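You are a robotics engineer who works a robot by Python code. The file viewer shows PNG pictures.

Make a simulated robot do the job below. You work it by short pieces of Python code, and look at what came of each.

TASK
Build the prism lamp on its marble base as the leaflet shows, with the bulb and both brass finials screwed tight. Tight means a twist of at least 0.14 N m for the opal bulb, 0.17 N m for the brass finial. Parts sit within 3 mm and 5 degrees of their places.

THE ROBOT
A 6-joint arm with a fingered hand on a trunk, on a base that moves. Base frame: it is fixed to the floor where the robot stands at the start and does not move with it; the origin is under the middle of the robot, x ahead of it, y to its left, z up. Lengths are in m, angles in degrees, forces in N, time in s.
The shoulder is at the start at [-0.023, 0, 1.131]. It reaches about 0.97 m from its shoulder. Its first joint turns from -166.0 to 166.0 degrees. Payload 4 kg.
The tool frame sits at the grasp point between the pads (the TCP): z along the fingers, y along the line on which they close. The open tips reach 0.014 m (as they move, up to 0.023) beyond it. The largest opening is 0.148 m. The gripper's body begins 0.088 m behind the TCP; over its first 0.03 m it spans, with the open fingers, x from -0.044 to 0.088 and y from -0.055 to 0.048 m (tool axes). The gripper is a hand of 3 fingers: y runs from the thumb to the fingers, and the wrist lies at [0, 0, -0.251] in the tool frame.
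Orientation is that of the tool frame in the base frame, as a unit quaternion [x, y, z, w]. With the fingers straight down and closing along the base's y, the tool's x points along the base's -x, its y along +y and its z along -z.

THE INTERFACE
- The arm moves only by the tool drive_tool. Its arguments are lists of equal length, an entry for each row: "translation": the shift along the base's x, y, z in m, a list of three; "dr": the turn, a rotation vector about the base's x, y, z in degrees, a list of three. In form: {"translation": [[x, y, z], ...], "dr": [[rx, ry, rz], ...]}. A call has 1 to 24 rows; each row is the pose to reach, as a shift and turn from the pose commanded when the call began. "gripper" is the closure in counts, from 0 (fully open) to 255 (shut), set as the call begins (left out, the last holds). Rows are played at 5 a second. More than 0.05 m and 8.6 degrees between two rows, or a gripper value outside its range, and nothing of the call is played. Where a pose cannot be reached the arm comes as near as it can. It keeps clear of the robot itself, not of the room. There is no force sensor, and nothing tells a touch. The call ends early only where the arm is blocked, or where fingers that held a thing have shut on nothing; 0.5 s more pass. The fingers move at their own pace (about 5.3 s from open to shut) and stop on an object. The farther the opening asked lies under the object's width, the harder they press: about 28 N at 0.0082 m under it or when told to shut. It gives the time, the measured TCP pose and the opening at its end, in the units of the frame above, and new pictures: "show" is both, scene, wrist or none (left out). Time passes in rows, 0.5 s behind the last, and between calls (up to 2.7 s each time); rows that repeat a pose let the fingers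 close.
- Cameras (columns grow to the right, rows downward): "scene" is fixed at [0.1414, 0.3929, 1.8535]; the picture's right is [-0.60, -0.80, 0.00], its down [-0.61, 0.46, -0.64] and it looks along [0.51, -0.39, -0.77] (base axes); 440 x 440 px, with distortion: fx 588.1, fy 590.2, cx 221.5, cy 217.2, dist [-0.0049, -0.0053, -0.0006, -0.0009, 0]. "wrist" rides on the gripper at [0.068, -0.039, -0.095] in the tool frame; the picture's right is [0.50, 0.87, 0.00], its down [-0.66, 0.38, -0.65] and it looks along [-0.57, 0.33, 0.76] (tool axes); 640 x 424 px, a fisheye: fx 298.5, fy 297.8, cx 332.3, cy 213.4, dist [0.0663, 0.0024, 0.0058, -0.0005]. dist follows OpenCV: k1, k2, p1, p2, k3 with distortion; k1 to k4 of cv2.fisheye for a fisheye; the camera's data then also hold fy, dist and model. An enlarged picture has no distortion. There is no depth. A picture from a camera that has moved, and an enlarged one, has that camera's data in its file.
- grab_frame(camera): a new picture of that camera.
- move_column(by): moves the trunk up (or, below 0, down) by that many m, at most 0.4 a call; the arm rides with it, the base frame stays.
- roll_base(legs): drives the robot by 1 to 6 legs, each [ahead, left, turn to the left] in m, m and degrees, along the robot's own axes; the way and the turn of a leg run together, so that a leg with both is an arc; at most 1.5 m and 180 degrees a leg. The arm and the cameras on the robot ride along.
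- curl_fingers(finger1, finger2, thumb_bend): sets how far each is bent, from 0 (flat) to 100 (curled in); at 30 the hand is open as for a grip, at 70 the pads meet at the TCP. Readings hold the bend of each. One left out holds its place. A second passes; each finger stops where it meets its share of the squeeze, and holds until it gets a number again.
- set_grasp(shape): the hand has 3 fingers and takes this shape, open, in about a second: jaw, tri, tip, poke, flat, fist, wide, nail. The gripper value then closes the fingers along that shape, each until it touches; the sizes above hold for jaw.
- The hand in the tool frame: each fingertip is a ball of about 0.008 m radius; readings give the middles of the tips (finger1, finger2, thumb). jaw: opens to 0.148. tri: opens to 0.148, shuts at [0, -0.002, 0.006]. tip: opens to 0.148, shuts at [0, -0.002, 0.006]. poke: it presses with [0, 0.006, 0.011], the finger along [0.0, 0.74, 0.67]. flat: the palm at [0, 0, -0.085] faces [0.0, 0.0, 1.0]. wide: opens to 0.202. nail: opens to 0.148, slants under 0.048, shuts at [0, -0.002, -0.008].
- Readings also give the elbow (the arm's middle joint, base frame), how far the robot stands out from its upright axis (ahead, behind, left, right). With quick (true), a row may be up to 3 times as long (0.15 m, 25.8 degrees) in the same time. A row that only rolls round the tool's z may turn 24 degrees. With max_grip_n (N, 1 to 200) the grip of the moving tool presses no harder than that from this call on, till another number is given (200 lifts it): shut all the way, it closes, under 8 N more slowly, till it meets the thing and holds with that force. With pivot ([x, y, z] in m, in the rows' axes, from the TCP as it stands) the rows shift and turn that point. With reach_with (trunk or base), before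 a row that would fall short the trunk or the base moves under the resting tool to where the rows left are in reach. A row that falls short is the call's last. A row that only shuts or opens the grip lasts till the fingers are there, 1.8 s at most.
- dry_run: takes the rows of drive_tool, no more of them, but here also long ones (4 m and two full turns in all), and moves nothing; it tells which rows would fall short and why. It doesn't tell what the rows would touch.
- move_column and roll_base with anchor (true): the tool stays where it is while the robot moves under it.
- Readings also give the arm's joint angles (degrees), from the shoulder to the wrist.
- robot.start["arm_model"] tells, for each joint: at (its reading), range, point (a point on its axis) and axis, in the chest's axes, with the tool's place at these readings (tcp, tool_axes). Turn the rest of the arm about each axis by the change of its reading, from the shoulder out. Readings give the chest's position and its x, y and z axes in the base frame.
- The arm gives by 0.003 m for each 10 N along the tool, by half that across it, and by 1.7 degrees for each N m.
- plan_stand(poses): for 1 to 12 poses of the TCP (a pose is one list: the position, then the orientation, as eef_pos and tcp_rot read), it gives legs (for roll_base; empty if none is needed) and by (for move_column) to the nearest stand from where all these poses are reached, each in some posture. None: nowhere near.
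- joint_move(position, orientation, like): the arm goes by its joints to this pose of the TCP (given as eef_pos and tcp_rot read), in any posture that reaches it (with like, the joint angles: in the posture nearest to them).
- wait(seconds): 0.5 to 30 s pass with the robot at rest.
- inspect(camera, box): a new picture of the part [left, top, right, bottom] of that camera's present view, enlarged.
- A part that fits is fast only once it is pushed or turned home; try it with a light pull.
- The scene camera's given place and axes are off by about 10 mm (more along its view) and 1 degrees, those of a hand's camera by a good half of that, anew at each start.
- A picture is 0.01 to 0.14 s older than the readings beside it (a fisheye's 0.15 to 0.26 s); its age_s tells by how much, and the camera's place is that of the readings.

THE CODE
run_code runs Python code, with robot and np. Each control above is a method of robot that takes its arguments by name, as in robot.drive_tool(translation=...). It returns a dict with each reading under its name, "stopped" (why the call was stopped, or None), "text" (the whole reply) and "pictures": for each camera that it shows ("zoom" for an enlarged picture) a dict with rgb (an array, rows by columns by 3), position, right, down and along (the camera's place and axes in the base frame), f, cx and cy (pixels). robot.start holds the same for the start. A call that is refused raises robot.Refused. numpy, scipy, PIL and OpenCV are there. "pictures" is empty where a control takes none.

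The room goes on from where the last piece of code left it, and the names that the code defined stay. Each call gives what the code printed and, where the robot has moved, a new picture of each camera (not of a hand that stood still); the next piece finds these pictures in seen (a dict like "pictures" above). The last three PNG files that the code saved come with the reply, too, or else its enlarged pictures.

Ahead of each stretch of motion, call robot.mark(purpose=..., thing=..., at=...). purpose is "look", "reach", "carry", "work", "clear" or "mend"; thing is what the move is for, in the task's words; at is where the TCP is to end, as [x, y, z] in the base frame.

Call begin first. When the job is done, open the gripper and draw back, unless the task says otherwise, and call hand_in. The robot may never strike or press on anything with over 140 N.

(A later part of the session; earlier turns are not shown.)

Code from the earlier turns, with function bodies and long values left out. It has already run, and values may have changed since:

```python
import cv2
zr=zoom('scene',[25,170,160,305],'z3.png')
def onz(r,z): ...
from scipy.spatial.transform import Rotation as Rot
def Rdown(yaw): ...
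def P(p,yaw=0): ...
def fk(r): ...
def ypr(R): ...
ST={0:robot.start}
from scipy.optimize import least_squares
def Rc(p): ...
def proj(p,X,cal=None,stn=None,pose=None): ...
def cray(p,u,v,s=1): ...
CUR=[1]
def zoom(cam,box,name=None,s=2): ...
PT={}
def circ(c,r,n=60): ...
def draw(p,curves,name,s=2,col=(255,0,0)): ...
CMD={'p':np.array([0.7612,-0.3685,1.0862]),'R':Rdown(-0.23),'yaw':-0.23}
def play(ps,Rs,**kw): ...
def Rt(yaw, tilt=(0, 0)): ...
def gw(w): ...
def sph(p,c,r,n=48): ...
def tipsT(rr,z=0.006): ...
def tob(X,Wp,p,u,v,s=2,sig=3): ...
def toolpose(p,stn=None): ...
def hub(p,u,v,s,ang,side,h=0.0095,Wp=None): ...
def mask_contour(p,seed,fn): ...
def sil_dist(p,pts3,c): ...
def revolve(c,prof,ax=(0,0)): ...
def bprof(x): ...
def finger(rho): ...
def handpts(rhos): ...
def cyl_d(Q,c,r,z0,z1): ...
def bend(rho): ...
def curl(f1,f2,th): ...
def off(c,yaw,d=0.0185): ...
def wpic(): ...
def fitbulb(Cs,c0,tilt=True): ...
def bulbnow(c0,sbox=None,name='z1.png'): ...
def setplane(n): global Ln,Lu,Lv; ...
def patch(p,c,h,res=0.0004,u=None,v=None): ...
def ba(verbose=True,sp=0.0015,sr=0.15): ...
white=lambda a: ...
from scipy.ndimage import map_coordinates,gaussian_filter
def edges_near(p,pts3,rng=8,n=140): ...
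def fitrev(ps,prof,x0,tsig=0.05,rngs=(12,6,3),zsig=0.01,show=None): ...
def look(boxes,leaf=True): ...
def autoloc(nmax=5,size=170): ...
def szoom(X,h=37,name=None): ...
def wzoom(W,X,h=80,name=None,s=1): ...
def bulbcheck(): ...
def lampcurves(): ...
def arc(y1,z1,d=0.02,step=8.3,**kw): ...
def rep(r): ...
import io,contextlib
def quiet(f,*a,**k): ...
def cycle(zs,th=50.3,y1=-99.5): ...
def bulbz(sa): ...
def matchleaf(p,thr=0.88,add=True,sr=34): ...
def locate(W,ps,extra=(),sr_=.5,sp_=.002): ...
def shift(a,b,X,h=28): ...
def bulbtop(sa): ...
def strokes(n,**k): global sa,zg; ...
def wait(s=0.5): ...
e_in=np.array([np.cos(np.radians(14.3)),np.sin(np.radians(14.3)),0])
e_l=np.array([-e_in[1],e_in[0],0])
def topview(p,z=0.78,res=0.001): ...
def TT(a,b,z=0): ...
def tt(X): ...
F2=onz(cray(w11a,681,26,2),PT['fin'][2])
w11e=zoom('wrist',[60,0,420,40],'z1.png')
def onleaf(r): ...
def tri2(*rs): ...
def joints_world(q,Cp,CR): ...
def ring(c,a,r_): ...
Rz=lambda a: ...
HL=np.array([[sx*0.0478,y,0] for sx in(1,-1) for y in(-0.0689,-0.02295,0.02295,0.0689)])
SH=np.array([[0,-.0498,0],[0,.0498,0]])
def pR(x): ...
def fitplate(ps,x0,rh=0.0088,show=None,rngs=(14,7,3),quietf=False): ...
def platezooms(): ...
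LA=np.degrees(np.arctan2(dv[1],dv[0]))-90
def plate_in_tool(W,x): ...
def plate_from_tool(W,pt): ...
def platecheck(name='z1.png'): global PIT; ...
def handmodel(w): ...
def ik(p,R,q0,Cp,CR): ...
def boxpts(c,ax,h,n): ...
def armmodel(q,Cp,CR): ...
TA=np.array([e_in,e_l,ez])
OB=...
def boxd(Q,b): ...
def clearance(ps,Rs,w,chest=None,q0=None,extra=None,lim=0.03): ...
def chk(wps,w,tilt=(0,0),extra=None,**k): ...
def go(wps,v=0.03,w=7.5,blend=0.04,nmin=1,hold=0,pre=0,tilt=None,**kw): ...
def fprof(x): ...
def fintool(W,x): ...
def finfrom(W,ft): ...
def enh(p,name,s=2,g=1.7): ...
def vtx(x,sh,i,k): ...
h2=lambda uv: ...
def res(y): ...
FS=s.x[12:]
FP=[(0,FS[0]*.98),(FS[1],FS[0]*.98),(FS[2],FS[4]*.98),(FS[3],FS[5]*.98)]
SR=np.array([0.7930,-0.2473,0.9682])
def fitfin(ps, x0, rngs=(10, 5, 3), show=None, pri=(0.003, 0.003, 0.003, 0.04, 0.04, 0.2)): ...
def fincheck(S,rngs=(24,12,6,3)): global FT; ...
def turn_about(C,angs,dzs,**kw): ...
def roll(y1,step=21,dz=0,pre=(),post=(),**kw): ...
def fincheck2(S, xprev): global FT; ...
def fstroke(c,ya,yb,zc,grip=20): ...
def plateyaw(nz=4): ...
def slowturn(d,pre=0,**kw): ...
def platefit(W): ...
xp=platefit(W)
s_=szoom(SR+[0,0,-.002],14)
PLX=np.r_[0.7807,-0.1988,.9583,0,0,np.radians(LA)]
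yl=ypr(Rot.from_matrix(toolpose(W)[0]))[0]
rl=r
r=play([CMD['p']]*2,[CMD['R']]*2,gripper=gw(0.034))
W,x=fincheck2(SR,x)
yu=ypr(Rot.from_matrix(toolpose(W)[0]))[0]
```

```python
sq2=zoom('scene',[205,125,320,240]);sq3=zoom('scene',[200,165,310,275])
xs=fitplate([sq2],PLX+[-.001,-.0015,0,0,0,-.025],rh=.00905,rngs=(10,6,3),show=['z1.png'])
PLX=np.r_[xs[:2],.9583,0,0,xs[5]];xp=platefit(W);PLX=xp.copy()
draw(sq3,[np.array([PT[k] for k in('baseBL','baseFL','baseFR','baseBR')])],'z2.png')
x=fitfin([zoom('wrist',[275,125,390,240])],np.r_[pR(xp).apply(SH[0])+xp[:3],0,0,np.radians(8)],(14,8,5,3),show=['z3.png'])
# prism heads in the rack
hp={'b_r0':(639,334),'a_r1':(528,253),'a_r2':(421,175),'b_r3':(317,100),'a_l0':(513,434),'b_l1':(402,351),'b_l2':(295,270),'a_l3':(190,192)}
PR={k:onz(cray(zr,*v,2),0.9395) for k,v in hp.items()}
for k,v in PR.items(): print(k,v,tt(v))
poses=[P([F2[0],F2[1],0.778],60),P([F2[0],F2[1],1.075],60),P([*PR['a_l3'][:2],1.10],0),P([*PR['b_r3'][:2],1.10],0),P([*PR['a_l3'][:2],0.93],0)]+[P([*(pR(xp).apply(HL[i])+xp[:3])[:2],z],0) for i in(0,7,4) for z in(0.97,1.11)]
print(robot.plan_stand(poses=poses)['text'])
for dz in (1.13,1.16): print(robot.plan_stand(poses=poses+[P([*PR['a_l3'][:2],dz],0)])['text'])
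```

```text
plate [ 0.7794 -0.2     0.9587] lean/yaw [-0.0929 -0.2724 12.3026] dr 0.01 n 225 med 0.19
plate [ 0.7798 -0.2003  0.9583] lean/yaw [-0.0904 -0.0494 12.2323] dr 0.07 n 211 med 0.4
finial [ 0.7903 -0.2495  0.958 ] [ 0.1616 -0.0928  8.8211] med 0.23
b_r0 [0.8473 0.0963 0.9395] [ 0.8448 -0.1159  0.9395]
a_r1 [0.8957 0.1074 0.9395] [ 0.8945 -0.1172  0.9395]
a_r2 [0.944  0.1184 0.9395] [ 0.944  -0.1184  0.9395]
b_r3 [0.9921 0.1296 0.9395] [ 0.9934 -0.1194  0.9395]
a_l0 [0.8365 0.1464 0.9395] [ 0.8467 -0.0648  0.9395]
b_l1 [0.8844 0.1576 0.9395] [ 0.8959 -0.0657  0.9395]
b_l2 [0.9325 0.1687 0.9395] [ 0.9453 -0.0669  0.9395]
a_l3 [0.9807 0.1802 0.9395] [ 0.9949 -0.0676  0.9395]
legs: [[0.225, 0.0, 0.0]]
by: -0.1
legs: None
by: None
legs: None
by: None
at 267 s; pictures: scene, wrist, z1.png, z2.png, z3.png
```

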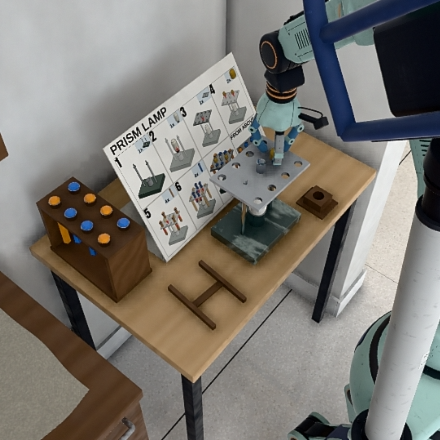

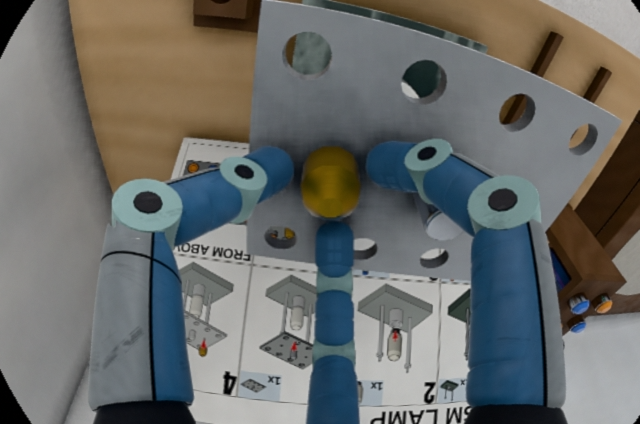

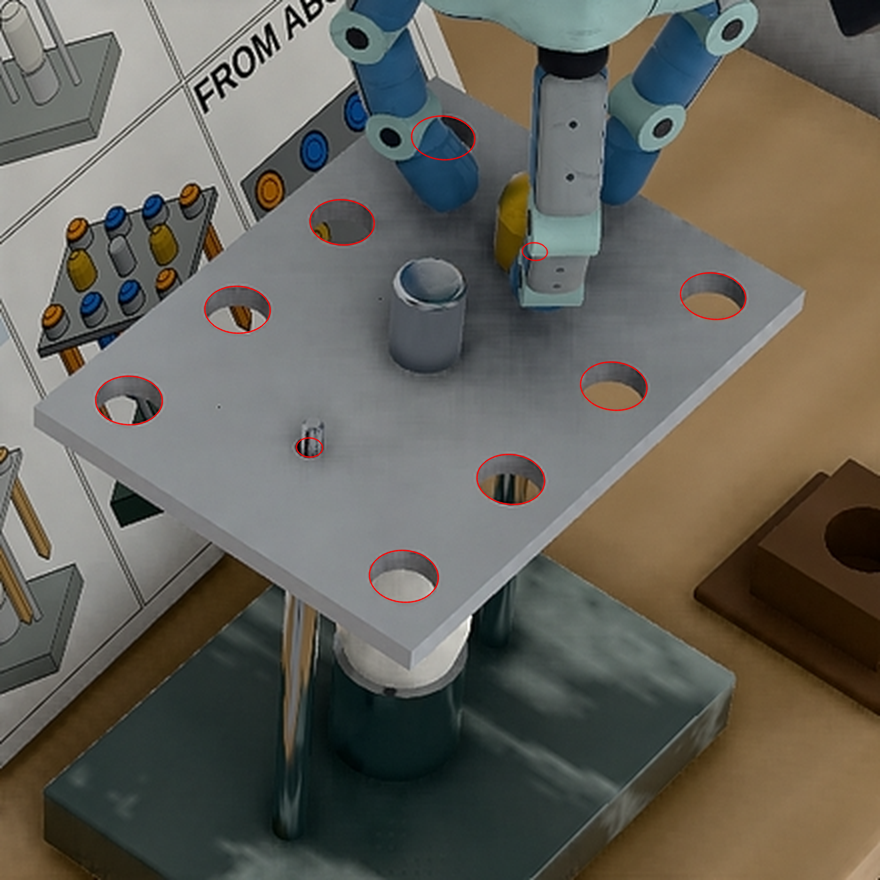

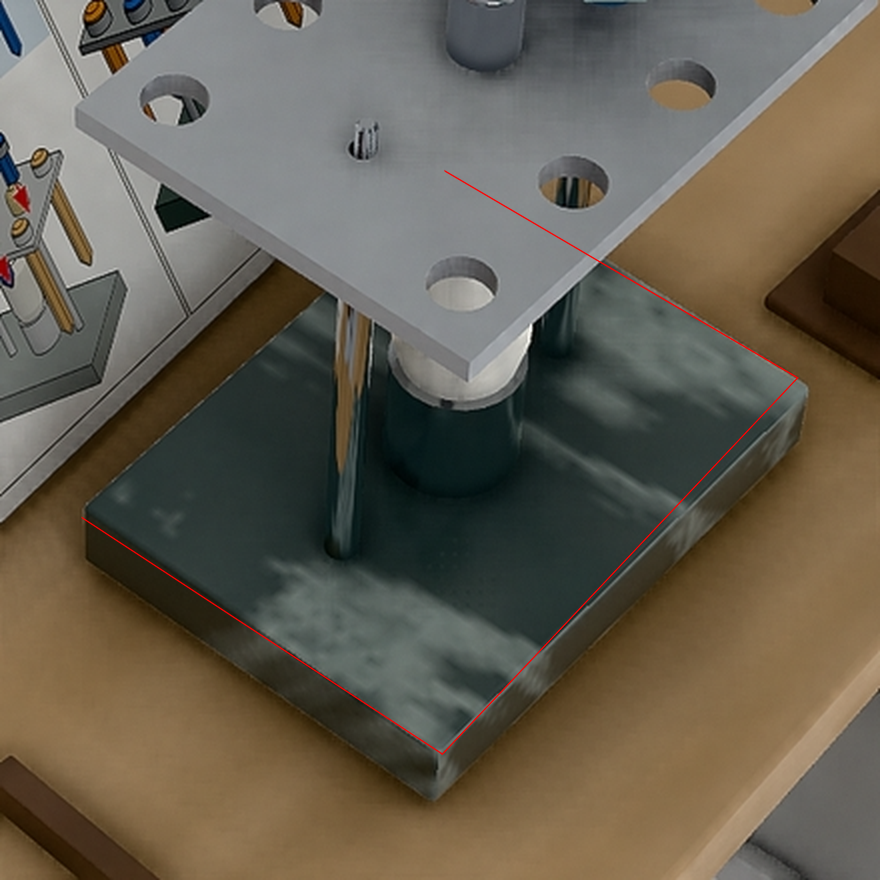

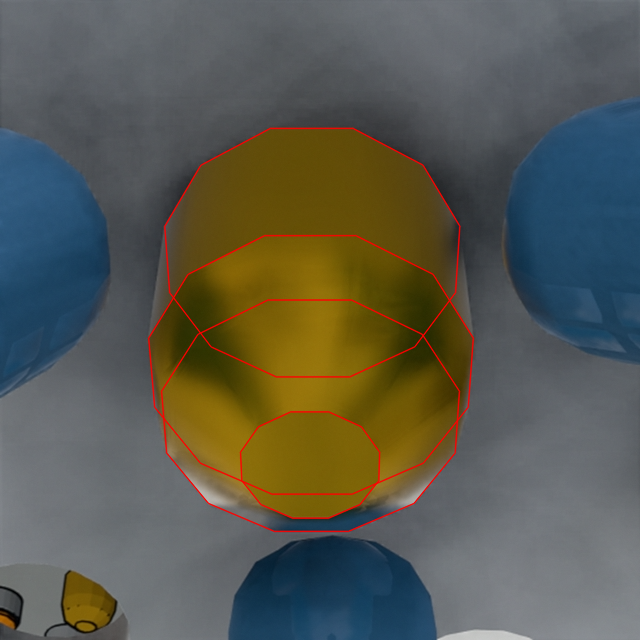

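```python
def onaxis(r,c): o,d=r;t=((c[:2]-o[:2])@d[:2])/(d[:2]@d[:2]);X=o+t*d;return round(X[2],4),round(np.linalg.norm(X[:2]-c[:2]),4)
print('amber tips',onaxis(cray(w11e,541,498,2),PR['a_r1']),onaxis(cray(w11e,689,473,2),PR['a_r2']),onaxis(cray(zr,285,481,2),PR['a_l3']))
print('blue tips',onaxis(cray(zr,354,477,2),PR['b_l2']),onaxis(cray(zr,456,557,2),PR['b_l1']))
OB['plate']=(np.r_[xp[:2],.9543],pR(xp).as_matrix().T,(.066,.088,.004));OB['knob']=(np.r_[xp[:2],.972],TA,(.009,.009,.013));OB['fin1']=(np.r_[x[:2],.972],TA,(.012,.012,.013))
poses=[P([F2[0],F2[1],0.778],60),P([F2[0],F2[1],1.06],60),P([*PR['a_l3'][:2],1.07],0),P([*PR['a_l0'][:2],1.1],0),P([*PR['a_l0'][:2],.93],0),P([*PR['a_l3'][:2],0.93],0)]+[P([*(pR(xp).apply(HL[i])+xp[:3])[:2],z],0) for i in(0,7,4) for z in(0.97,1.11)]
print(robot.plan_stand(poses=poses)['text'])
Cp0=np.array([0.2795,-0.2025,1.135]);CR0=np.array(ST[2]['chest axes']).T
for a,b in((0.11,0.03),(0.13,0.02),(0.135,0.04),(0.15,0.0)):
  print('stand',a,b,'pelvis gap',0.572-(np.array([.3325+a,-.2008+b,0])@e_in)-.12)
  for yaw in (14.3,):
    for tl in ((0,0),(0,-4),(-1,-6)):
        tv=tl[0]*e_in[:2]+tl[1]*e_l[:2];R=Rt(yaw,tv);up=R.apply([0,0,-1])
        ps=[np.r_[F2[:2],.7775]+up*h for h in np.linspace(.28,0,12)];print(' ',yaw,tl,end=' ');clearance(ps,[R]*12,0.036,chest=(Cp0+[a,b,0],CR0),q0=np.array([-20,40,0,60,0,60,-90.]))
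```

```text
amber tips (np.float64(0.7652), np.float64(0.0042)) (np.float64(0.7474), np.float64(0.0011)) (np.float64(0.7872), np.float64(0.0005))
blue tips (np.float64(0.833), np.float64(0.0008)) (np.float64(0.8322), np.float64(0.0006))
legs: [[0.225, 0.0, 0.0]]
by: -0.1
stand 0.11 0.03 pelvis gap 0.0653979702255047
  14.3 (0, 0) clear mm {'hand-wall': (6.3, 0), 'arm-wall': (20.3, 9), 'hand-leaflet': (-6.5, 5), 'hand-rack': (6.0, 9), 'hand-heads': (23.9, 9), 'hand-table': (2.5, 11), 'arm-leaflet': (7.4, 11)} q [-20.5  67.3   0.   51.2  -3.1  54.7 -82.3] ikerr 0.0
  14.3 (0, -4) clear mm {'hand-wall': (6.3, 3), 'arm-wall': (23.4, 0), 'hand-leaflet': (-9.4, 5), 'hand-rack': (12.1, 11), 'hand-table': (0.6, 11), 'arm-leaflet': (8.7, 11)} q [-19.   67.    0.   52.    2.   53.9 -86.8] ikerr 0.0
  14.3 (-1, -6) clear mm {'hand-wall': (7.1, 11), 'hand-leaflet': (-14.9, 5), 'hand-rack': (15.0, 11), 'hand-table': (-0.3, 11), 'arm-leaflet': (4.6, 11), 'arm-wall': (29.7, 11)} q [-18.3  66.    0.   54.2   4.6  51.6 -89.2] ikerr 0.0
stand 0.13 0.02 pelvis gap 0.04848764572459474
  14.3 (0, 0) clear mm {'hand-wall': (6.3, 0), 'arm-wall': (19.1, 10), 'hand-leaflet': (-6.5, 5), 'hand-rack': (6.0, 9), 'hand-heads': (23.9, 9), 'hand-table': (2.5, 11), 'arm-leaflet': (11.0, 11)} q [-21.9  64.5   0.   57.7  -3.5  51.1 -80.6] ikerr 0.0
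  14.3 (0, -4) clear mm {'hand-wall': (6.3, 3), 'arm-wall': (22.4, 0), 'hand-leaflet': (-9.4, 5), 'hand-rack': (12.1, 11), 'hand-table': (0.6, 11), 'arm-leaflet': (13.0, 11)} q [-20.4  64.1   0.   58.5   1.9  50.2 -85.5] ikerr 0.0
  14.3 (-1, -6) clear mm {'hand-wall': (7.1, 11), 'hand-leaflet': (-14.9, 5), 'hand-rack': (15.0, 11), 'arm-wall': (28.8, 11), 'hand-table': (-0.3, 11), 'arm-leaflet': (8.5, 11)} q [-19.7  63.3   0.   60.5   4.6  47.9 -88.1] ikerr 0.0
stand 0.135 0.04 pelvis gap 0.03870258681310551
  14.3 (0, 0) clear mm {'hand-wall': (6.3, 0), 'arm-wall': (20.1, 11), 'hand-leaflet': (-6.5, 5), 'hand-rack': (6.0, 9), 'hand-heads': (23.9, 9), 'hand-table': (2.5, 11), 'arm-leaflet': (14.1, 11)} q [-20.4  62.4   0.   62.3  -3.4  48.5 -82. ] ikerr 0.0
  14.3 (0, -4) clear mm {'hand-wall': (6.3, 3), 'arm-wall': (23.6, 0), 'hand-leaflet': (-9.4, 5), 'hand-rack': (12.1, 11), 'hand-table': (0.6, 11), 'arm-leaflet': (14.6, 11)} q [-18.9  62.1   0.   62.9   2.2  47.8 -87.2] ikerr 0.0
  14.3 (-1, -6) clear mm {'hand-wall': (7.1, 11), 'hand-leaflet': (-14.9, 5), 'hand-rack': (15.0, 11), 'hand-table': (-0.3, 11), 'arm-leaflet': (10.4, 11)} q [-18.1  61.4   0.   64.6   5.1  45.8 -90. ] ikerr 0.0
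stand 0.15 0.0 pelvis gap 0.03404731135091216
  14.3 (0, 0) clear mm {'hand-wall': (6.3, 0), 'arm-wall': (17.4, 11), 'hand-leaflet': (-6.5, 5), 'hand-rack': (6.0, 9), 'hand-heads': (23.9, 9), 'hand-table': (2.5, 11), 'arm-leaflet': (13.4, 11)} q [-24.1  62.8   0.   61.8  -3.9  48.8 -77.9] ikerr 0.0
  14.3 (0, -4) clear mm {'hand-wall': (6.3, 3), 'arm-wall': (20.7, 0), 'hand-leaflet': (-9.4, 5), 'hand-rack': (12.1, 11), 'hand-table': (0.6, 11), 'arm-leaflet': (15.3, 11)} q [-22.6  62.3   0.   62.8   1.6  47.6 -83.1] ikerr 0.0
  14.3 (-1, -6) clear mm {'hand-wall': (7.1, 11), 'hand-leaflet': (-14.9, 5), 'arm-wall': (27.1, 11), 'hand-rack': (15.0, 11), 'hand-table': (-0.3, 11), 'arm-leaflet': (12.2, 11)} q [-21.9  61.5   0.   64.8   4.4  45.3 -85.8] ikerr 0.0
at 267 s; pictures: scene, wrist
```

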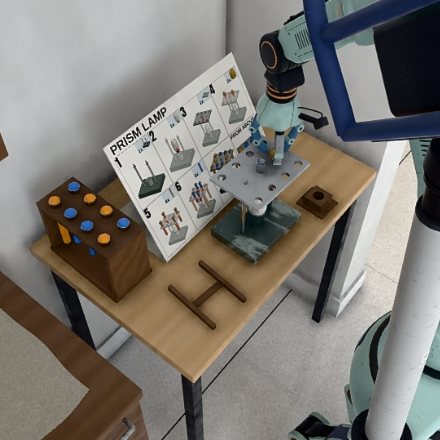

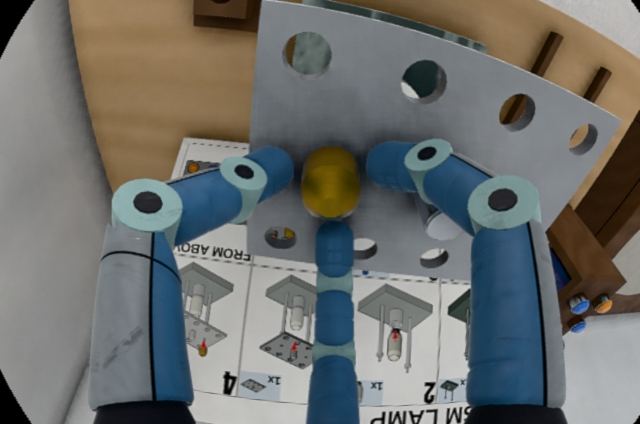

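```python
for n,ps_ in {'F2 low':[P([F2[0],F2[1],0.778],60)],'F2 hi':[P([F2[0],F2[1],1.06],60)],'l3 hi':[P([*PR['a_l3'][:2],1.085],0)],'l3 lo':[P([*PR['a_l3'][:2],.937],0)],'l0 hi':[P([*PR['a_l0'][:2],1.12],0)],'r3':[P([*PR['b_r3'][:2],1.04],0)],'r2':[P([*PR['a_r2'][:2],1.085],0)]}.items():
    print(n,robot.plan_stand(poses=ps_)['text'].replace('\n',' '))
a,b=0.15,0.01
for yaw in (14.3,20,26,32,74.3,-45.7):
    for tl in ((0,-3),):
        tv=tl[0]*e_in[:2]+tl[1]*e_l[:2];R=Rt(yaw,tv);up=R.apply([0,0,-1])
        for w_ in (0.012,0.034):
            ps=[np.r_[F2[:2],.779]+up*h for h in np.linspace(.28,0,29)];print(' ',yaw,tl,w_,end=' ');clearance(ps,[R]*29,w_,chest=(Cp0+[a,b,0],CR0),q0=np.array([-20,40,0,60,0,60,-90.]),lim=.02)
sP=zoom('scene',[280,270,440,440],'z1.png')
```

```text
F2 low legs: [[0.225, 0.0, 0.0]] by: 0.0
F2 hi legs: [[0.225, 0.0, 0.0]] by: 0.0
l3 hi legs: [[0.225, 0.0, 0.0]] by: 0.0
l3 lo legs: [[0.225, 0.0, 0.0]] by: 0.0
l0 hi legs: [[0.075, 0.075, 0.0]] by: 0.0
r3 legs: [[0.225, 0.0, 0.0]] by: 0.0
r2 legs: [[0.225, 0.0, 0.0]] by: 0.0
  14.3 (0, -3) 0.012 clear mm {'hand-wall': (14.0, 22), 'hand-leaflet': (-10.0, 14), 'hand-rack': (10.5, 28), 'hand-table': (3.3, 28), 'arm-leaflet': (16.0, 28)} q [-22.2  61.6   0.   64.1   0.3  47.2 -82.7] ikerr 0.0
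  14.3 (0, -3) 0.034 clear mm {'hand-wall': (6.8, 10), 'hand-leaflet': (-10.0, 14), 'hand-rack': (10.5, 28), 'hand-table': (2.7, 28), 'arm-leaflet': (16.0, 28)} q [-22.2  61.6   0.   64.1   0.3  47.2 -82.7] ikerr 0.0
  20 (0, -3) 0.012 clear mm {'hand-wall': (15.1, 22), 'hand-leaflet': (-5.9, 13), 'hand-rack': (10.1, 28), 'hand-table': (3.3, 28), 'arm-leaflet': (16.0, 28)} q [-22.2  61.6   0.   64.1   0.3  47.2 -88.4] ikerr 0.0
  20 (0, -3) 0.034 clear mm {'hand-wall': (9.7, 22), 'hand-leaflet': (-5.9, 13), 'hand-rack': (10.1, 28), 'hand-table': (2.7, 28), 'arm-leaflet': (16.0, 28)} q [-22.2  61.6   0.   64.1   0.3  47.2 -88.4] ikerr 0.0
  26 (0, -3) 0.012 clear mm {'hand-wall': (15.0, 21), 'hand-leaflet': (-0.8, 13), 'hand-rack': (10.9, 28), 'hand-table': (3.3, 28), 'arm-leaflet': (16.0, 28)} q [-22.2  61.6   0.   64.1   0.3  47.2 -94.4] ikerr 0.0
  26 (0, -3) 0.034 clear mm {'hand-wall': (13.1, 22), 'hand-leaflet': (-0.8, 13), 'hand-rack': (10.9, 28), 'hand-table': (2.7, 28), 'arm-leaflet': (16.0, 28)} q [-22.2  61.6   0.   64.1   0.3  47.2 -94.4] ikerr 0.0
  32 (0, -3) 0.012 clear mm {'hand-wall': (15.0, 22), 'hand-leaflet': (5.2, 13), 'hand-rack': (10.1, 28), 'hand-table': (3.3, 28), 'arm-leaflet': (16.0, 28)} q [ -22.2   61.6    0.    64.1    0.3   47.2 -100.4] ikerr 0.0
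  32 (0, -3) 0.034 clear mm {'hand-wall': (15.0, 22), 'hand-leaflet': (5.2, 13), 'hand-rack': (10.1, 28), 'hand-table': (2.7, 28), 'arm-leaflet': (16.0, 28)} q [ -22.2   61.6    0.    64.1    0.3   47.2 -100.4] ikerr 0.0
  74.3 (0, -3) 0.012 clear mm {'hand-wall': (14.0, 22), 'hand-rack': (1.5, 28), 'hand-table': (3.6, 28), 'arm-leaflet': (16.0, 28)} q [ -22.2   61.6    0.    64.1    0.3   47.2 -142.7] ikerr 0.0
  74.3 (0, -3) 0.034 clear mm {'hand-wall': (6.8, 22), 'hand-rack': (-4.7, 28), 'hand-table': (3.3, 28), 'arm-leaflet': (16.0, 28)} q [ -22.2   61.6    0.    64.1    0.3   47.2 -142.7] ikerr 0.0
  -45.7 (0, -3) 0.012 clear mm {'hand-wall': (14.0, 21), 'hand-leaflet': (-3.7, 14), 'hand-rack': (-0.2, 28), 'hand-heads': (13.9, 24), 'hand-table': (3.6, 28), 'arm-leaflet': (16.0, 28)} q [-22.2  61.6   0.   64.1   0.3  47.2 -22.6] ikerr 0.0
  -45.7 (0, -3) 0.034 clear mm {'hand-wall': (6.8, 22), 'hand-leaflet': (-3.7, 14), 'hand-rack': (-4.7, 28), 'hand-heads': (13.9, 24), 'hand-table': (3.3, 28), 'arm-leaflet': (16.0, 28)} q [-22.2  61.6   0.   64.1   0.3  47.2 -22.6] ikerr 0.0
at 267 s; pictures: scene, wrist, z1.png
```

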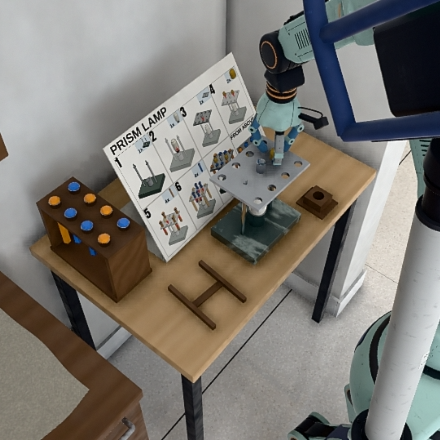

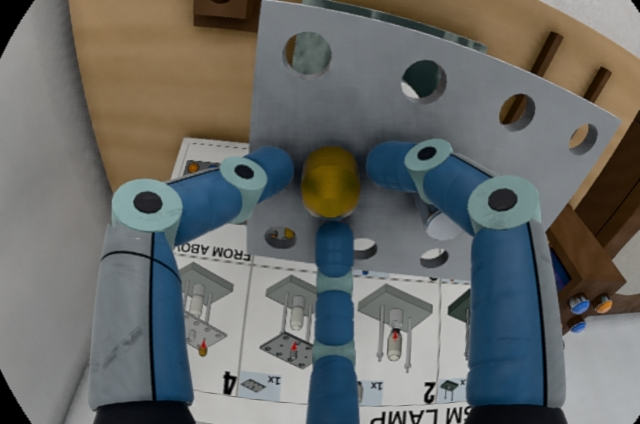

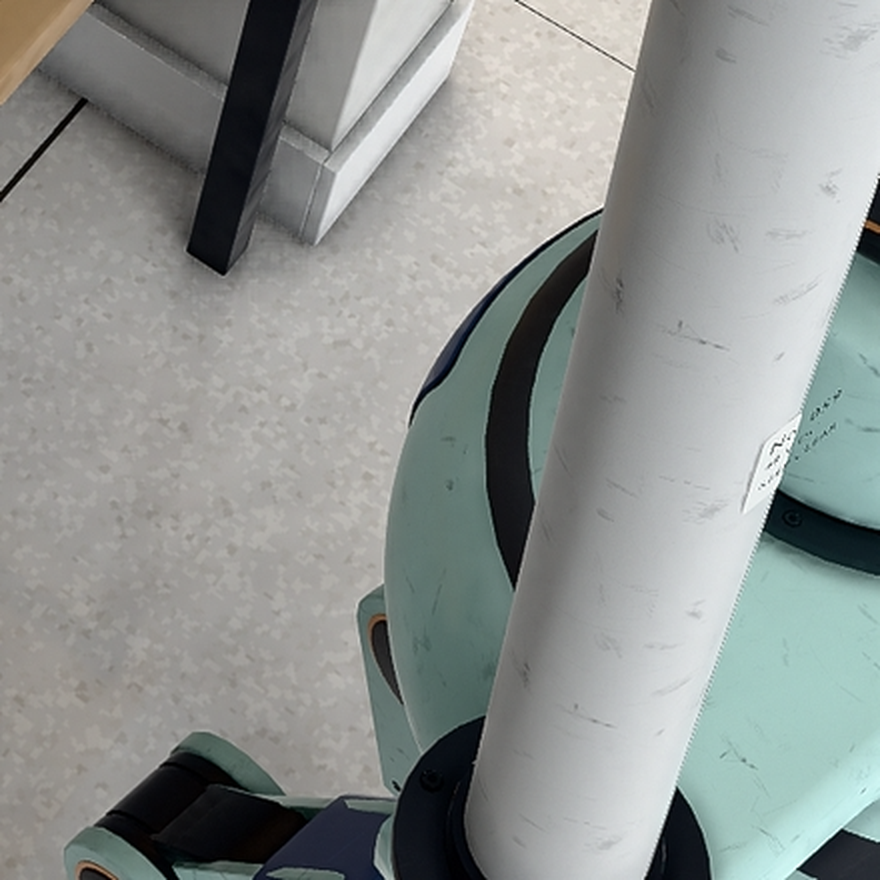

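```python
a,b=0.138,0.01
for yaw in (38,44,50):
    R=Rt(yaw,-2.5*e_l[:2]);up=R.apply([0,0,-1]);ps=[np.r_[F2[:2],.779]+up*h for h in np.linspace(.28,0,29)];print(yaw,end=' ');clearance(ps,[R]*29,0.036,chest=(Cp0+[a,b,0],CR0),q0=np.array([-20,40,0,60,0,60,-90.]),lim=.025)
for X in ([*(pR(xp).apply(HL[7])+xp[:3])[:2],.972],[*(pR(xp).apply(HL[6])+xp[:3])[:2],.972],[*PR['a_l3'][:2],1.09]):
    print(ik(np.array(X),Rdown(0),np.array([-20,40,0,90,0,60,-90.]),Cp0+[a,b,0],CR0))
p=CMD['p']
r=go([[p[0],p[1],1.02,-6],[p[0]+.01,p[1]+.05,1.09,25]],v=0.025,blend=.03)
robot.mark(purpose='reach',thing='brass finial',at=[F2[0],F2[1],0.779])
r0=r;r=robot.roll_base(legs=[[a,b,0]]);CUR[0]+=1;ST[CUR[0]]=r;print(r['text'])
W,ps=autoloc()
```

```text
38 clear mm {'hand-wall': (15.2, 16), 'arm-wall': (20.4, 27), 'hand-leaflet': (12.0, 13), 'hand-rack': (9.6, 28), 'hand-table': (2.9, 28), 'arm-leaflet': (14.1, 28)} q [ -22.    63.4    0.    59.8   -0.3   49.7 -106.1] ikerr 0.0
44 clear mm {'hand-wall': (14.9, 5), 'arm-wall': (20.4, 27), 'hand-leaflet': (16.2, 8), 'hand-rack': (9.8, 28), 'hand-table': (3.0, 28), 'arm-leaflet': (14.1, 28)} q [ -22.    63.4    0.    59.8   -0.3   49.7 -112.1] ikerr 0.0
50 clear mm {'hand-wall': (15.1, 5), 'arm-wall': (20.4, 27), 'hand-leaflet': (16.5, 8), 'hand-rack': (9.3, 28), 'hand-table': (3.1, 28), 'arm-leaflet': (14.1, 28)} q [ -22.    63.4    0.    59.8   -0.3   49.7 -118.1] ikerr 0.0
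(array([-11.0707,  -2.5522,   0.    , 144.9779,  -2.7551,  30.4771, -76.8151]), np.float64(1.473987833264041e-06))
(array([ -1.1723,  -2.0243,   0.    , 144.1033,  -0.2988,  30.663 , -88.7538]), np.float64(6.31369811081904e-10))
(array([-36.7504,  42.0317,   0.    ,  50.5397,  -4.3933,  81.6274, -53.0032]), np.float64(1.3239804331847036e-06))
st 145 cmd [ 0.8049 -0.1968  1.09  ] [25.  0.  0.]
  t 269.1  pos [0.8048, -0.1977, 1.0908] ypr [24.96 -0.16  0.2 ] fk [24.91 -0.15  0.1 ] w 0.0357 J7 -114.4 bend [61.0, 61.0, 60.0]
  EXTRA ["joints allow a turn about the tool's z of: [280.0, -50.0]"]
t: 270.8
eef_pos: [0.9429, -0.19, 1.0892]
tcp_rot: [-0.216, 0.976, -0.001, 0.001]
width: 0.0357
shape: jaw
bend: [61.0, 61.0, 60.0]
fingertips: [[0.0221, 0.0122, 0.0057], [-0.0237, 0.0126, 0.0056], [-0.0001, -0.0259, 0.0048]]
joint angles: [-0.6, 13.9, 0.0, 96.3, -0.2, 62.5, -114.4]
elbow: [0.6186, -0.1908, 1.4665]
trunk travel left (down, up): [-0.28, 0.037]
robot x, y, heading: [0.469, -0.1936, -0.3]
stands out: [0.523, 0.274, 0.35, 0.26]
chest position: [0.4171, -0.1926, 1.1355]
chest axes: [[0.9919, -0.0031, -0.1273], [0.0031, 1.0, 0.0], [0.1273, -0.0004, 0.9919]]
cam-tool [ 0.9434 -0.1894  1.0882] [24.74  0.02  0.06]
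located 45 / 45 rms 0.42 [ 0.9382 -0.1902  1.0908] [24.86 -0.28  0.1 ] -cmd [133.28   6.59   0.84] [-0.14 -0.28  0.1 ]
at 271 s; pictures: scene, wrist, 616_zoom.png, 617_zoom.png, 618_zoom.png
```

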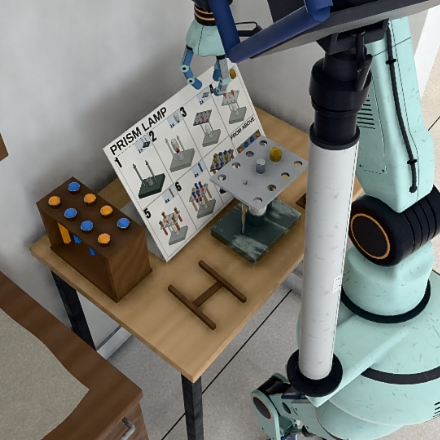

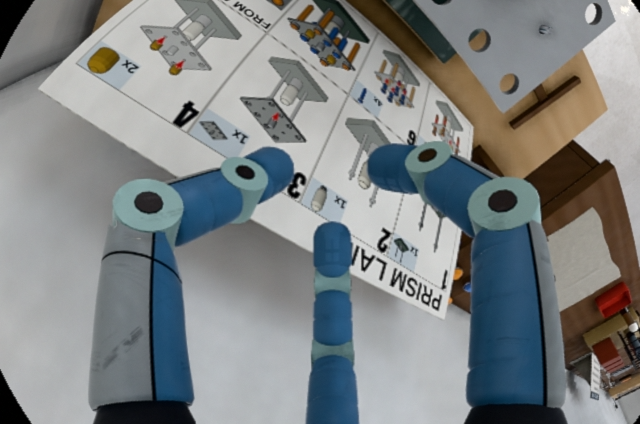

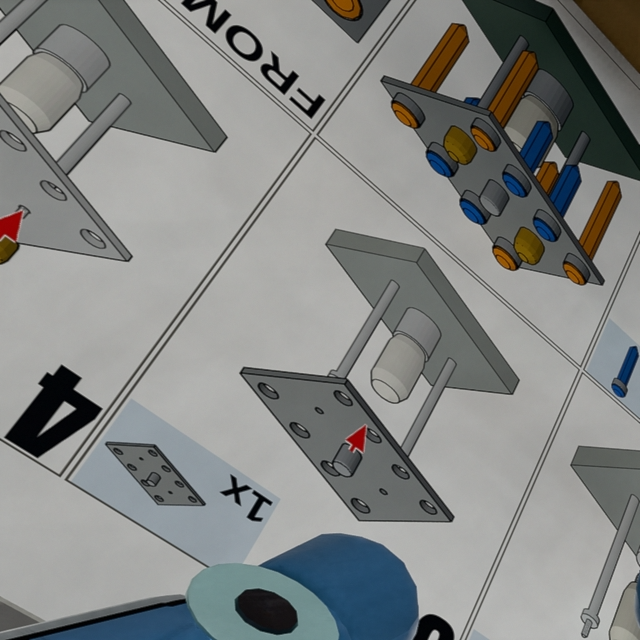

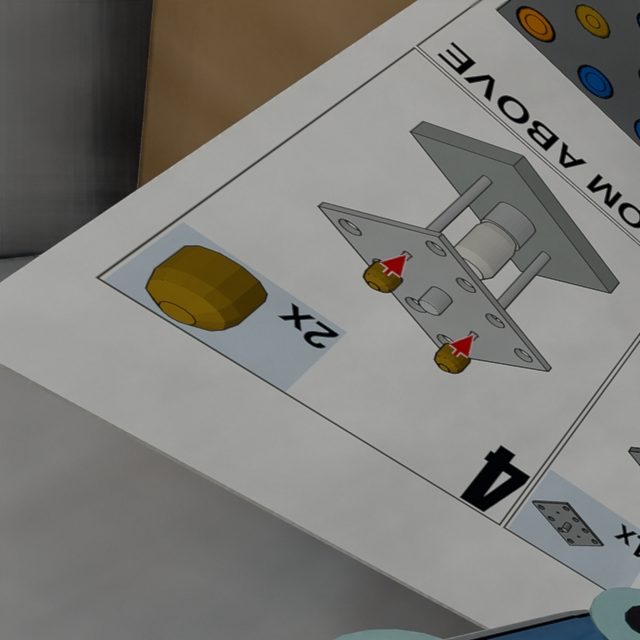

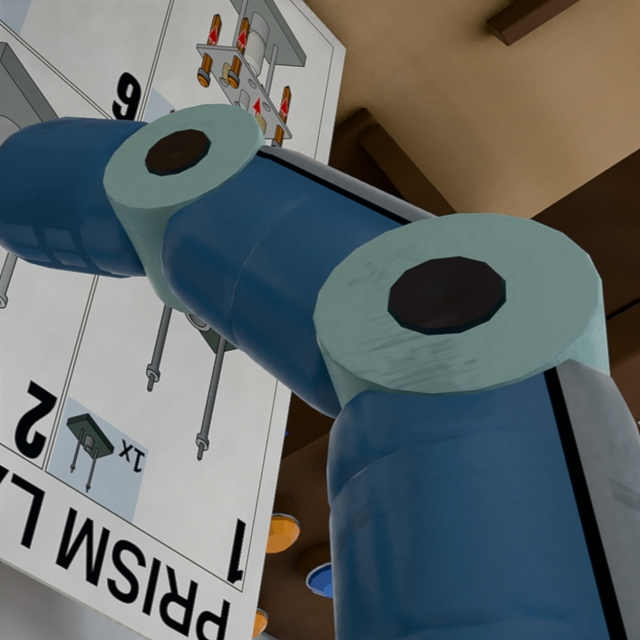

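```python
CMD.update(p=np.array([0.9408,-0.1898,1.0903]),R=Rdown(24.9),yaw=24.9)
TL=-2.5*e_l[:2];up=Rt(44,TL).apply([0,0,-1]);G2=np.r_[F2[:2],.7785]
a_=G2+up*.30-0.003*e_in;b_=G2+up*.215-0.001*e_in
wp=[[*a_,44],[*b_,44]];chk(wp,0.036,tilt=TL,v=0.028,blend=.02)
r=go(wp,v=0.028,blend=.02,tilt=TL,hold=1)
W18=wpic();F2b=np.r_[F2[:2],.7605]
w18=wzoom(W18,F2b+[0,0,.013],45);draw(w18,[circ(F2b+[0,0,z],r_) for z,r_ in FP],'z1.png',1)
s18=szoom(CMD['p']+[0,0,.04],60);R_,o_=toolpose(W18);draw(s18,[sph(s18,R_@t+o_,.008) for t in tipsT(.026)],'z2.png')
```

```text
14 rows
clear mm {'hand-wall': (15.9, 13), 'arm-wall': (21.4, 13), 'hand-leaflet': (18.2, 13)} q [ -22.1   44.8    0.    59.9   -0.3   68.3 -112.1] ikerr 0.0
st 147 cmd [1.0522 0.0547 0.9933] [43.98  0.62 -2.42]
  t 273.9  pos [1.0542, 0.0555, 0.9932] ypr [44.03  0.29 -2.23] fk [44.01  0.31 -2.32] w 0.0357 J7 -112.1 bend [61.0, 61.0, 60.0]
  EXTRA ["joints allow a turn about the tool's z of: [280.0, -60.0]"]
cam-tool [1.0537 0.0569 0.9919] [44.06  0.23 -2.3 ]
at 274 s; pictures: scene, wrist, z1.png, z2.png
```

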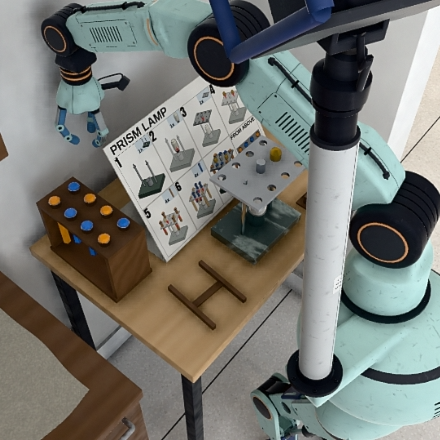

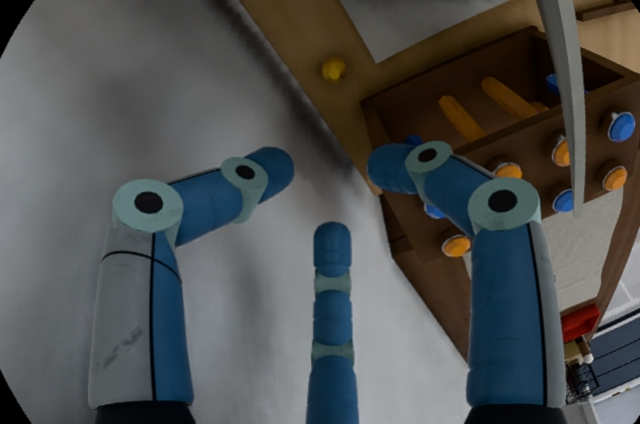

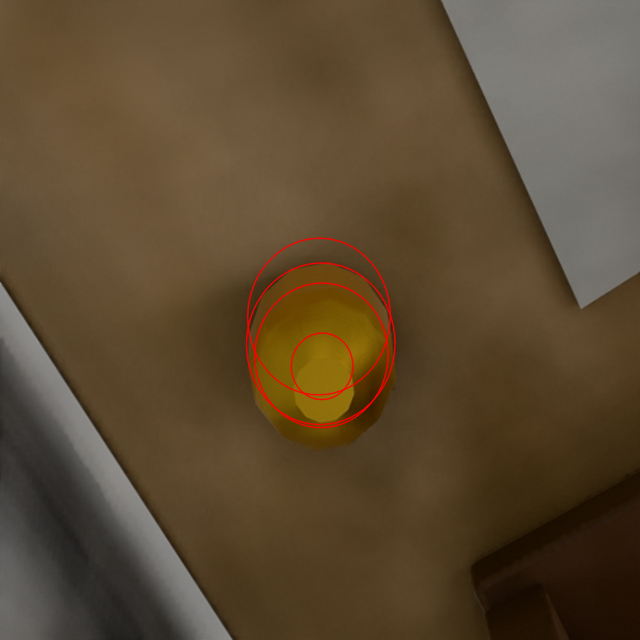

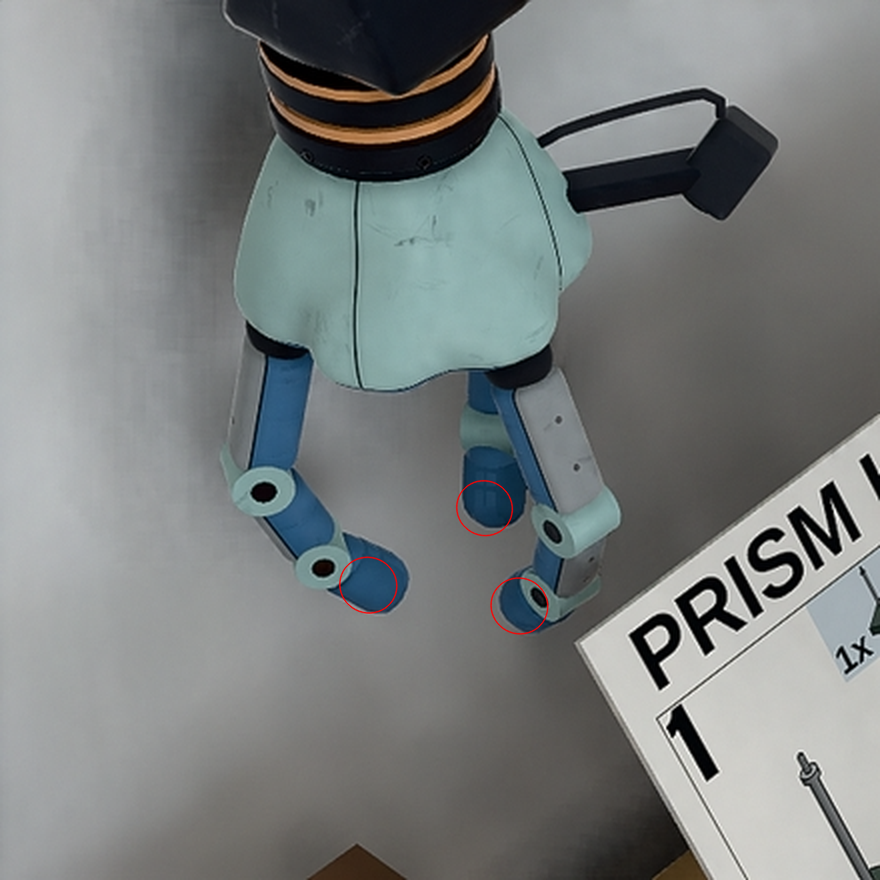

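```python
w18b=zoom('wrist',[420,55,540,165],'z2.png');w18c=zoom('wrist',[530,90,640,220],'z3.png',1)
g=G2+[0,0.0008,0.001]
wp=[[*g,44]];chk(wp,0.036,tilt=TL,v=0.018)
r=go(wp,v=0.018,hold=2)
W19=wpic();w19=zoom('wrist',[275,120,390,235])
def finsearch(W,w,c,lean=(0,0)):
    best=None
    if 'sm' not in w: w['sm']=gaussian_filter(w['rgb'].astype(float),(.8,.8,0))
    G=gaussian_filter(np.hypot(*[np.linalg.norm(np.gradient(w['sm'],axis=a),axis=2) for a in(0,1)]),1.0)
    a=w['sm'];m=(a[...,2]<0.33*a[...,0])&(a[...,0]>30);n,lab,st_,cen=cv2.connectedComponentsWithStats(m.astype(np.uint8));k=1+st_[1:,4].argmax()
    c=onz(cray(w,*cen[k]),c[2]+.012)-[0,0,.012]
    for ph in (0,6,12,18,24):
        for rn in ((20,10,5,3,3),(10,6,3,3)):
            with contextlib.redirect_stdout(io.StringIO()): x=fitfin([w],np.r_[c,np.radians(lean),np.radians(ph)],rn,pri=(.003,.003,.002,.01,.01,.2))
            ring_=lambda i:np.vstack([np.linspace(vtx(x,FS,i,k),vtx(x,FS,i,k+1),12) for k in range(12)])
            uv=proj(w,np.vstack([ring_(i) for i in range(4)]));sc=np.minimum(map_coordinates(G,[uv[:,1],uv[:,0]],order=1),6).mean()
            if best is None or sc>best[0]: best=(sc,x)
    return fitfin([w],best[1],(3,3),show=['z1.png'])
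R_,o_=toolpose(W19);x=finsearch(W19,w19,o_-[0,0,.019]);print('fin-tool',x[:3]-o_)
```

```text
14 rows
clear mm {'hand-wall': (14.7, 13), 'hand-leaflet': (16.1, 0), 'arm-wall': (20.2, 13), 'hand-rack': (9.2, 13), 'hand-heads': (28.9, 10), 'hand-table': (3.5, 13), 'arm-leaflet': (14.4, 13)} q [ -22.1   63.7    0.    59.4   -0.3   49.9 -112.1] ikerr 0.0
st 148 cmd [1.0508 0.0648 0.7795] [43.98  0.62 -2.42]
  t 277.2  pos [1.0537, 0.0657, 0.7794] ypr [44.03  0.33 -2.34] fk [43.92  0.31 -2.33] w 0.0357 J7 -111.8 bend [61.0, 61.0, 60.0]
  EXTRA ["joints allow a turn about the tool's z of: [280.0, -60.0]"]
cam-tool [1.0527 0.0657 0.7785] [44.06  0.32 -2.3 ]
finial [1.05   0.0622 0.7614] [ 0.1179 -0.0996 -4.4838] med 0.0
fin-tool [-0.0027 -0.0035 -0.0171]
at 277 s; pictures: scene, wrist, z2.png, z3.png, z1.png
```

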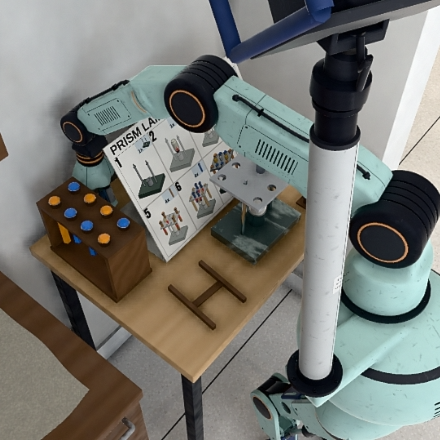

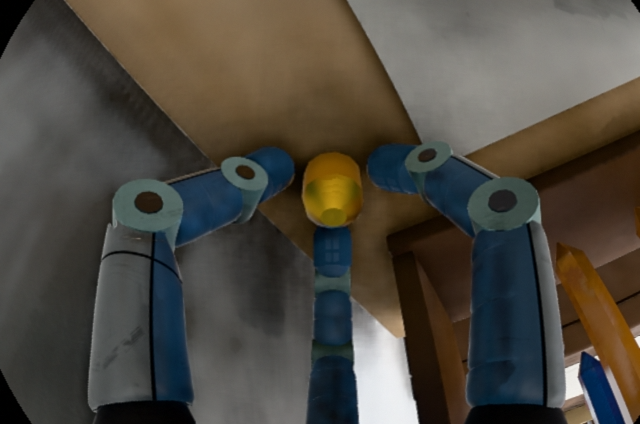

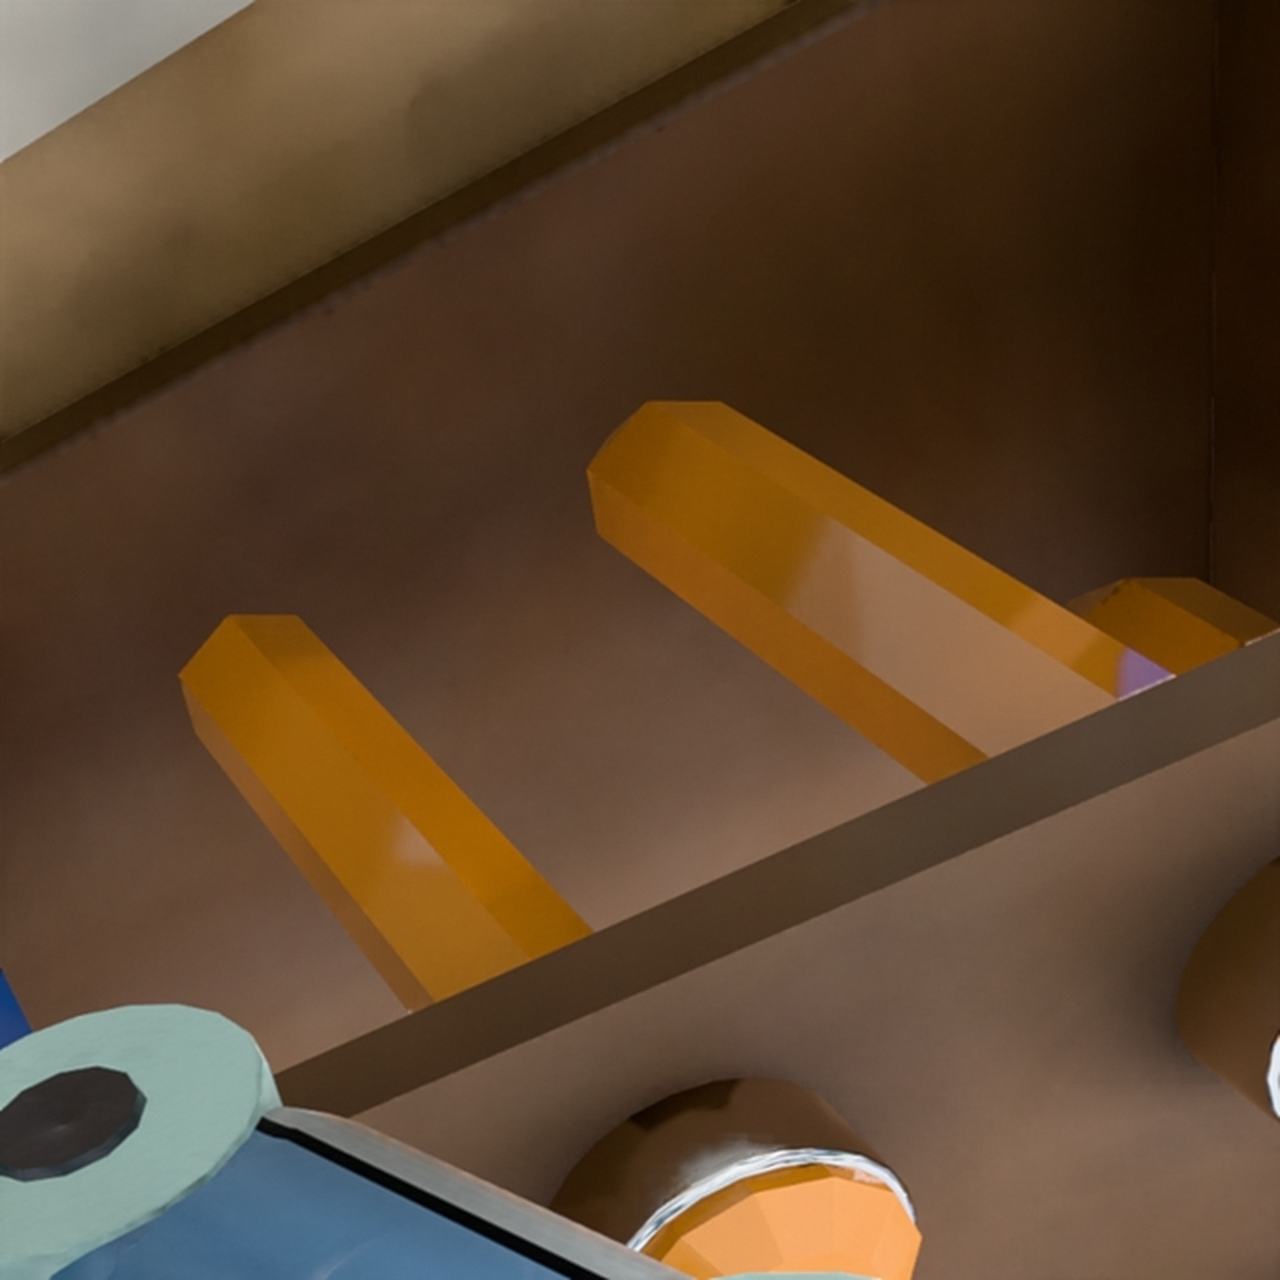

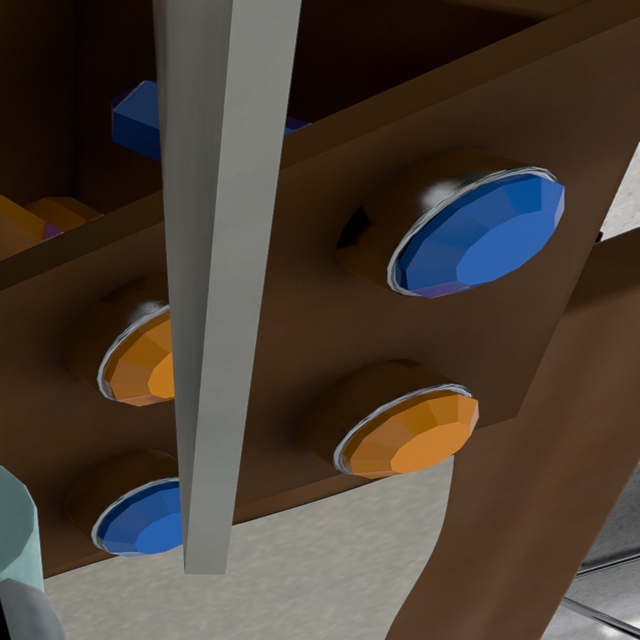

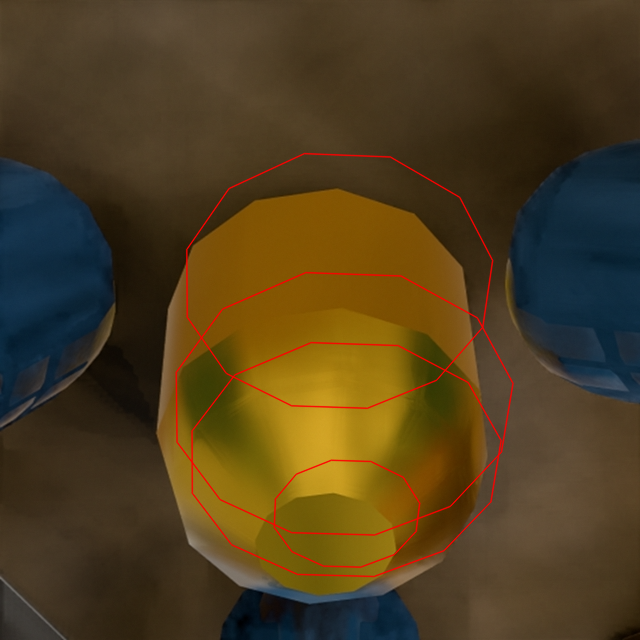

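```python
V={(0,0):(337,188),(0,1):(414,213),(0,2):(463,270),(0,-1):(255,200),(0,-2):(191,248),(1,0):(342,308),(3,0):(332,493)}
x0=np.r_[o_-[0,0,.019],0,0,np.radians(250)]
s=least_squares(lambda y:np.concatenate([proj(w19,vtx(y,FS,*k))[0]-v for k,v in V.items()]+[y[3:5]/.005]),x0,x_scale=1e-3)
x=fitfin([w19],s.x,(5,3,3),show=['z1.png']);print('fin-tool',x[:3]+[0,0,.012]-(o_+R_[:,2]*.006),plate_in_tool(W19,x)[0])
w19b=zoom('wrist',[535,220,640,424],'z2.png',1)
d=x[:3]+[0,0,.012]-(o_+R_[:,2]*.006)
if np.abs(d).max()<0.003:
    p=CMD['p']+[d[0],d[1],d[2]-0.0005]
    r=play([p,p,p],[CMD['R']]*3,gripper=255,max_grip_n=20);print(r['fingertips'])
    FT=plate_in_tool(W19,x);FT=(FT[0]-R_.T@(d-[0,0,.0005]),FT[1]);W=wpic();w=zoom('wrist',[275,130,390,245]);x=fitfin([w],plate_from_tool(W,FT),(20,10,5,3),show=['z3.png']);FT=plate_in_tool(W,x);print(FT[0],np.degrees(FT[1][:2,2]))
```

```text
finial [1.0525 0.0656 0.7601] [  0.1645   0.1564 247.6112] med 0.18
fin-tool [-0.0002 -0.0003 -0.0004] [ 0.0006 -0.0005  0.0184]
st 149 cmd [1.0507 0.0645 0.7786] [43.98  0.62 -2.42]
  t 278.9  pos [1.0517, 0.0635, 0.7777] ypr [44.03  0.33 -2.34] fk [43.91  0.23 -2.36] w 0.0188 J7 -111.8 bend [65.0, 66.0, 65.0]
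  EXTRA ["joints allow a turn about the tool's z of: [280.0, -60.0]"]
[[0.0151, 0.0088, 0.0062], [-0.014, 0.0077, 0.0059], [0.0001, -0.0166, 0.0065]]
cam-tool [1.0519 0.0662 0.7763] [44.1   0.2  -2.34]
finial [1.0521 0.0661 0.7596] [   0.1646   -1.4063 -113.6501] med 0.22
[ 0.0004 -0.0007  0.0167] [-0.6199  0.6949]
at 279 s; pictures: scene, wrist, z1.png, z2.png, z3.png
```

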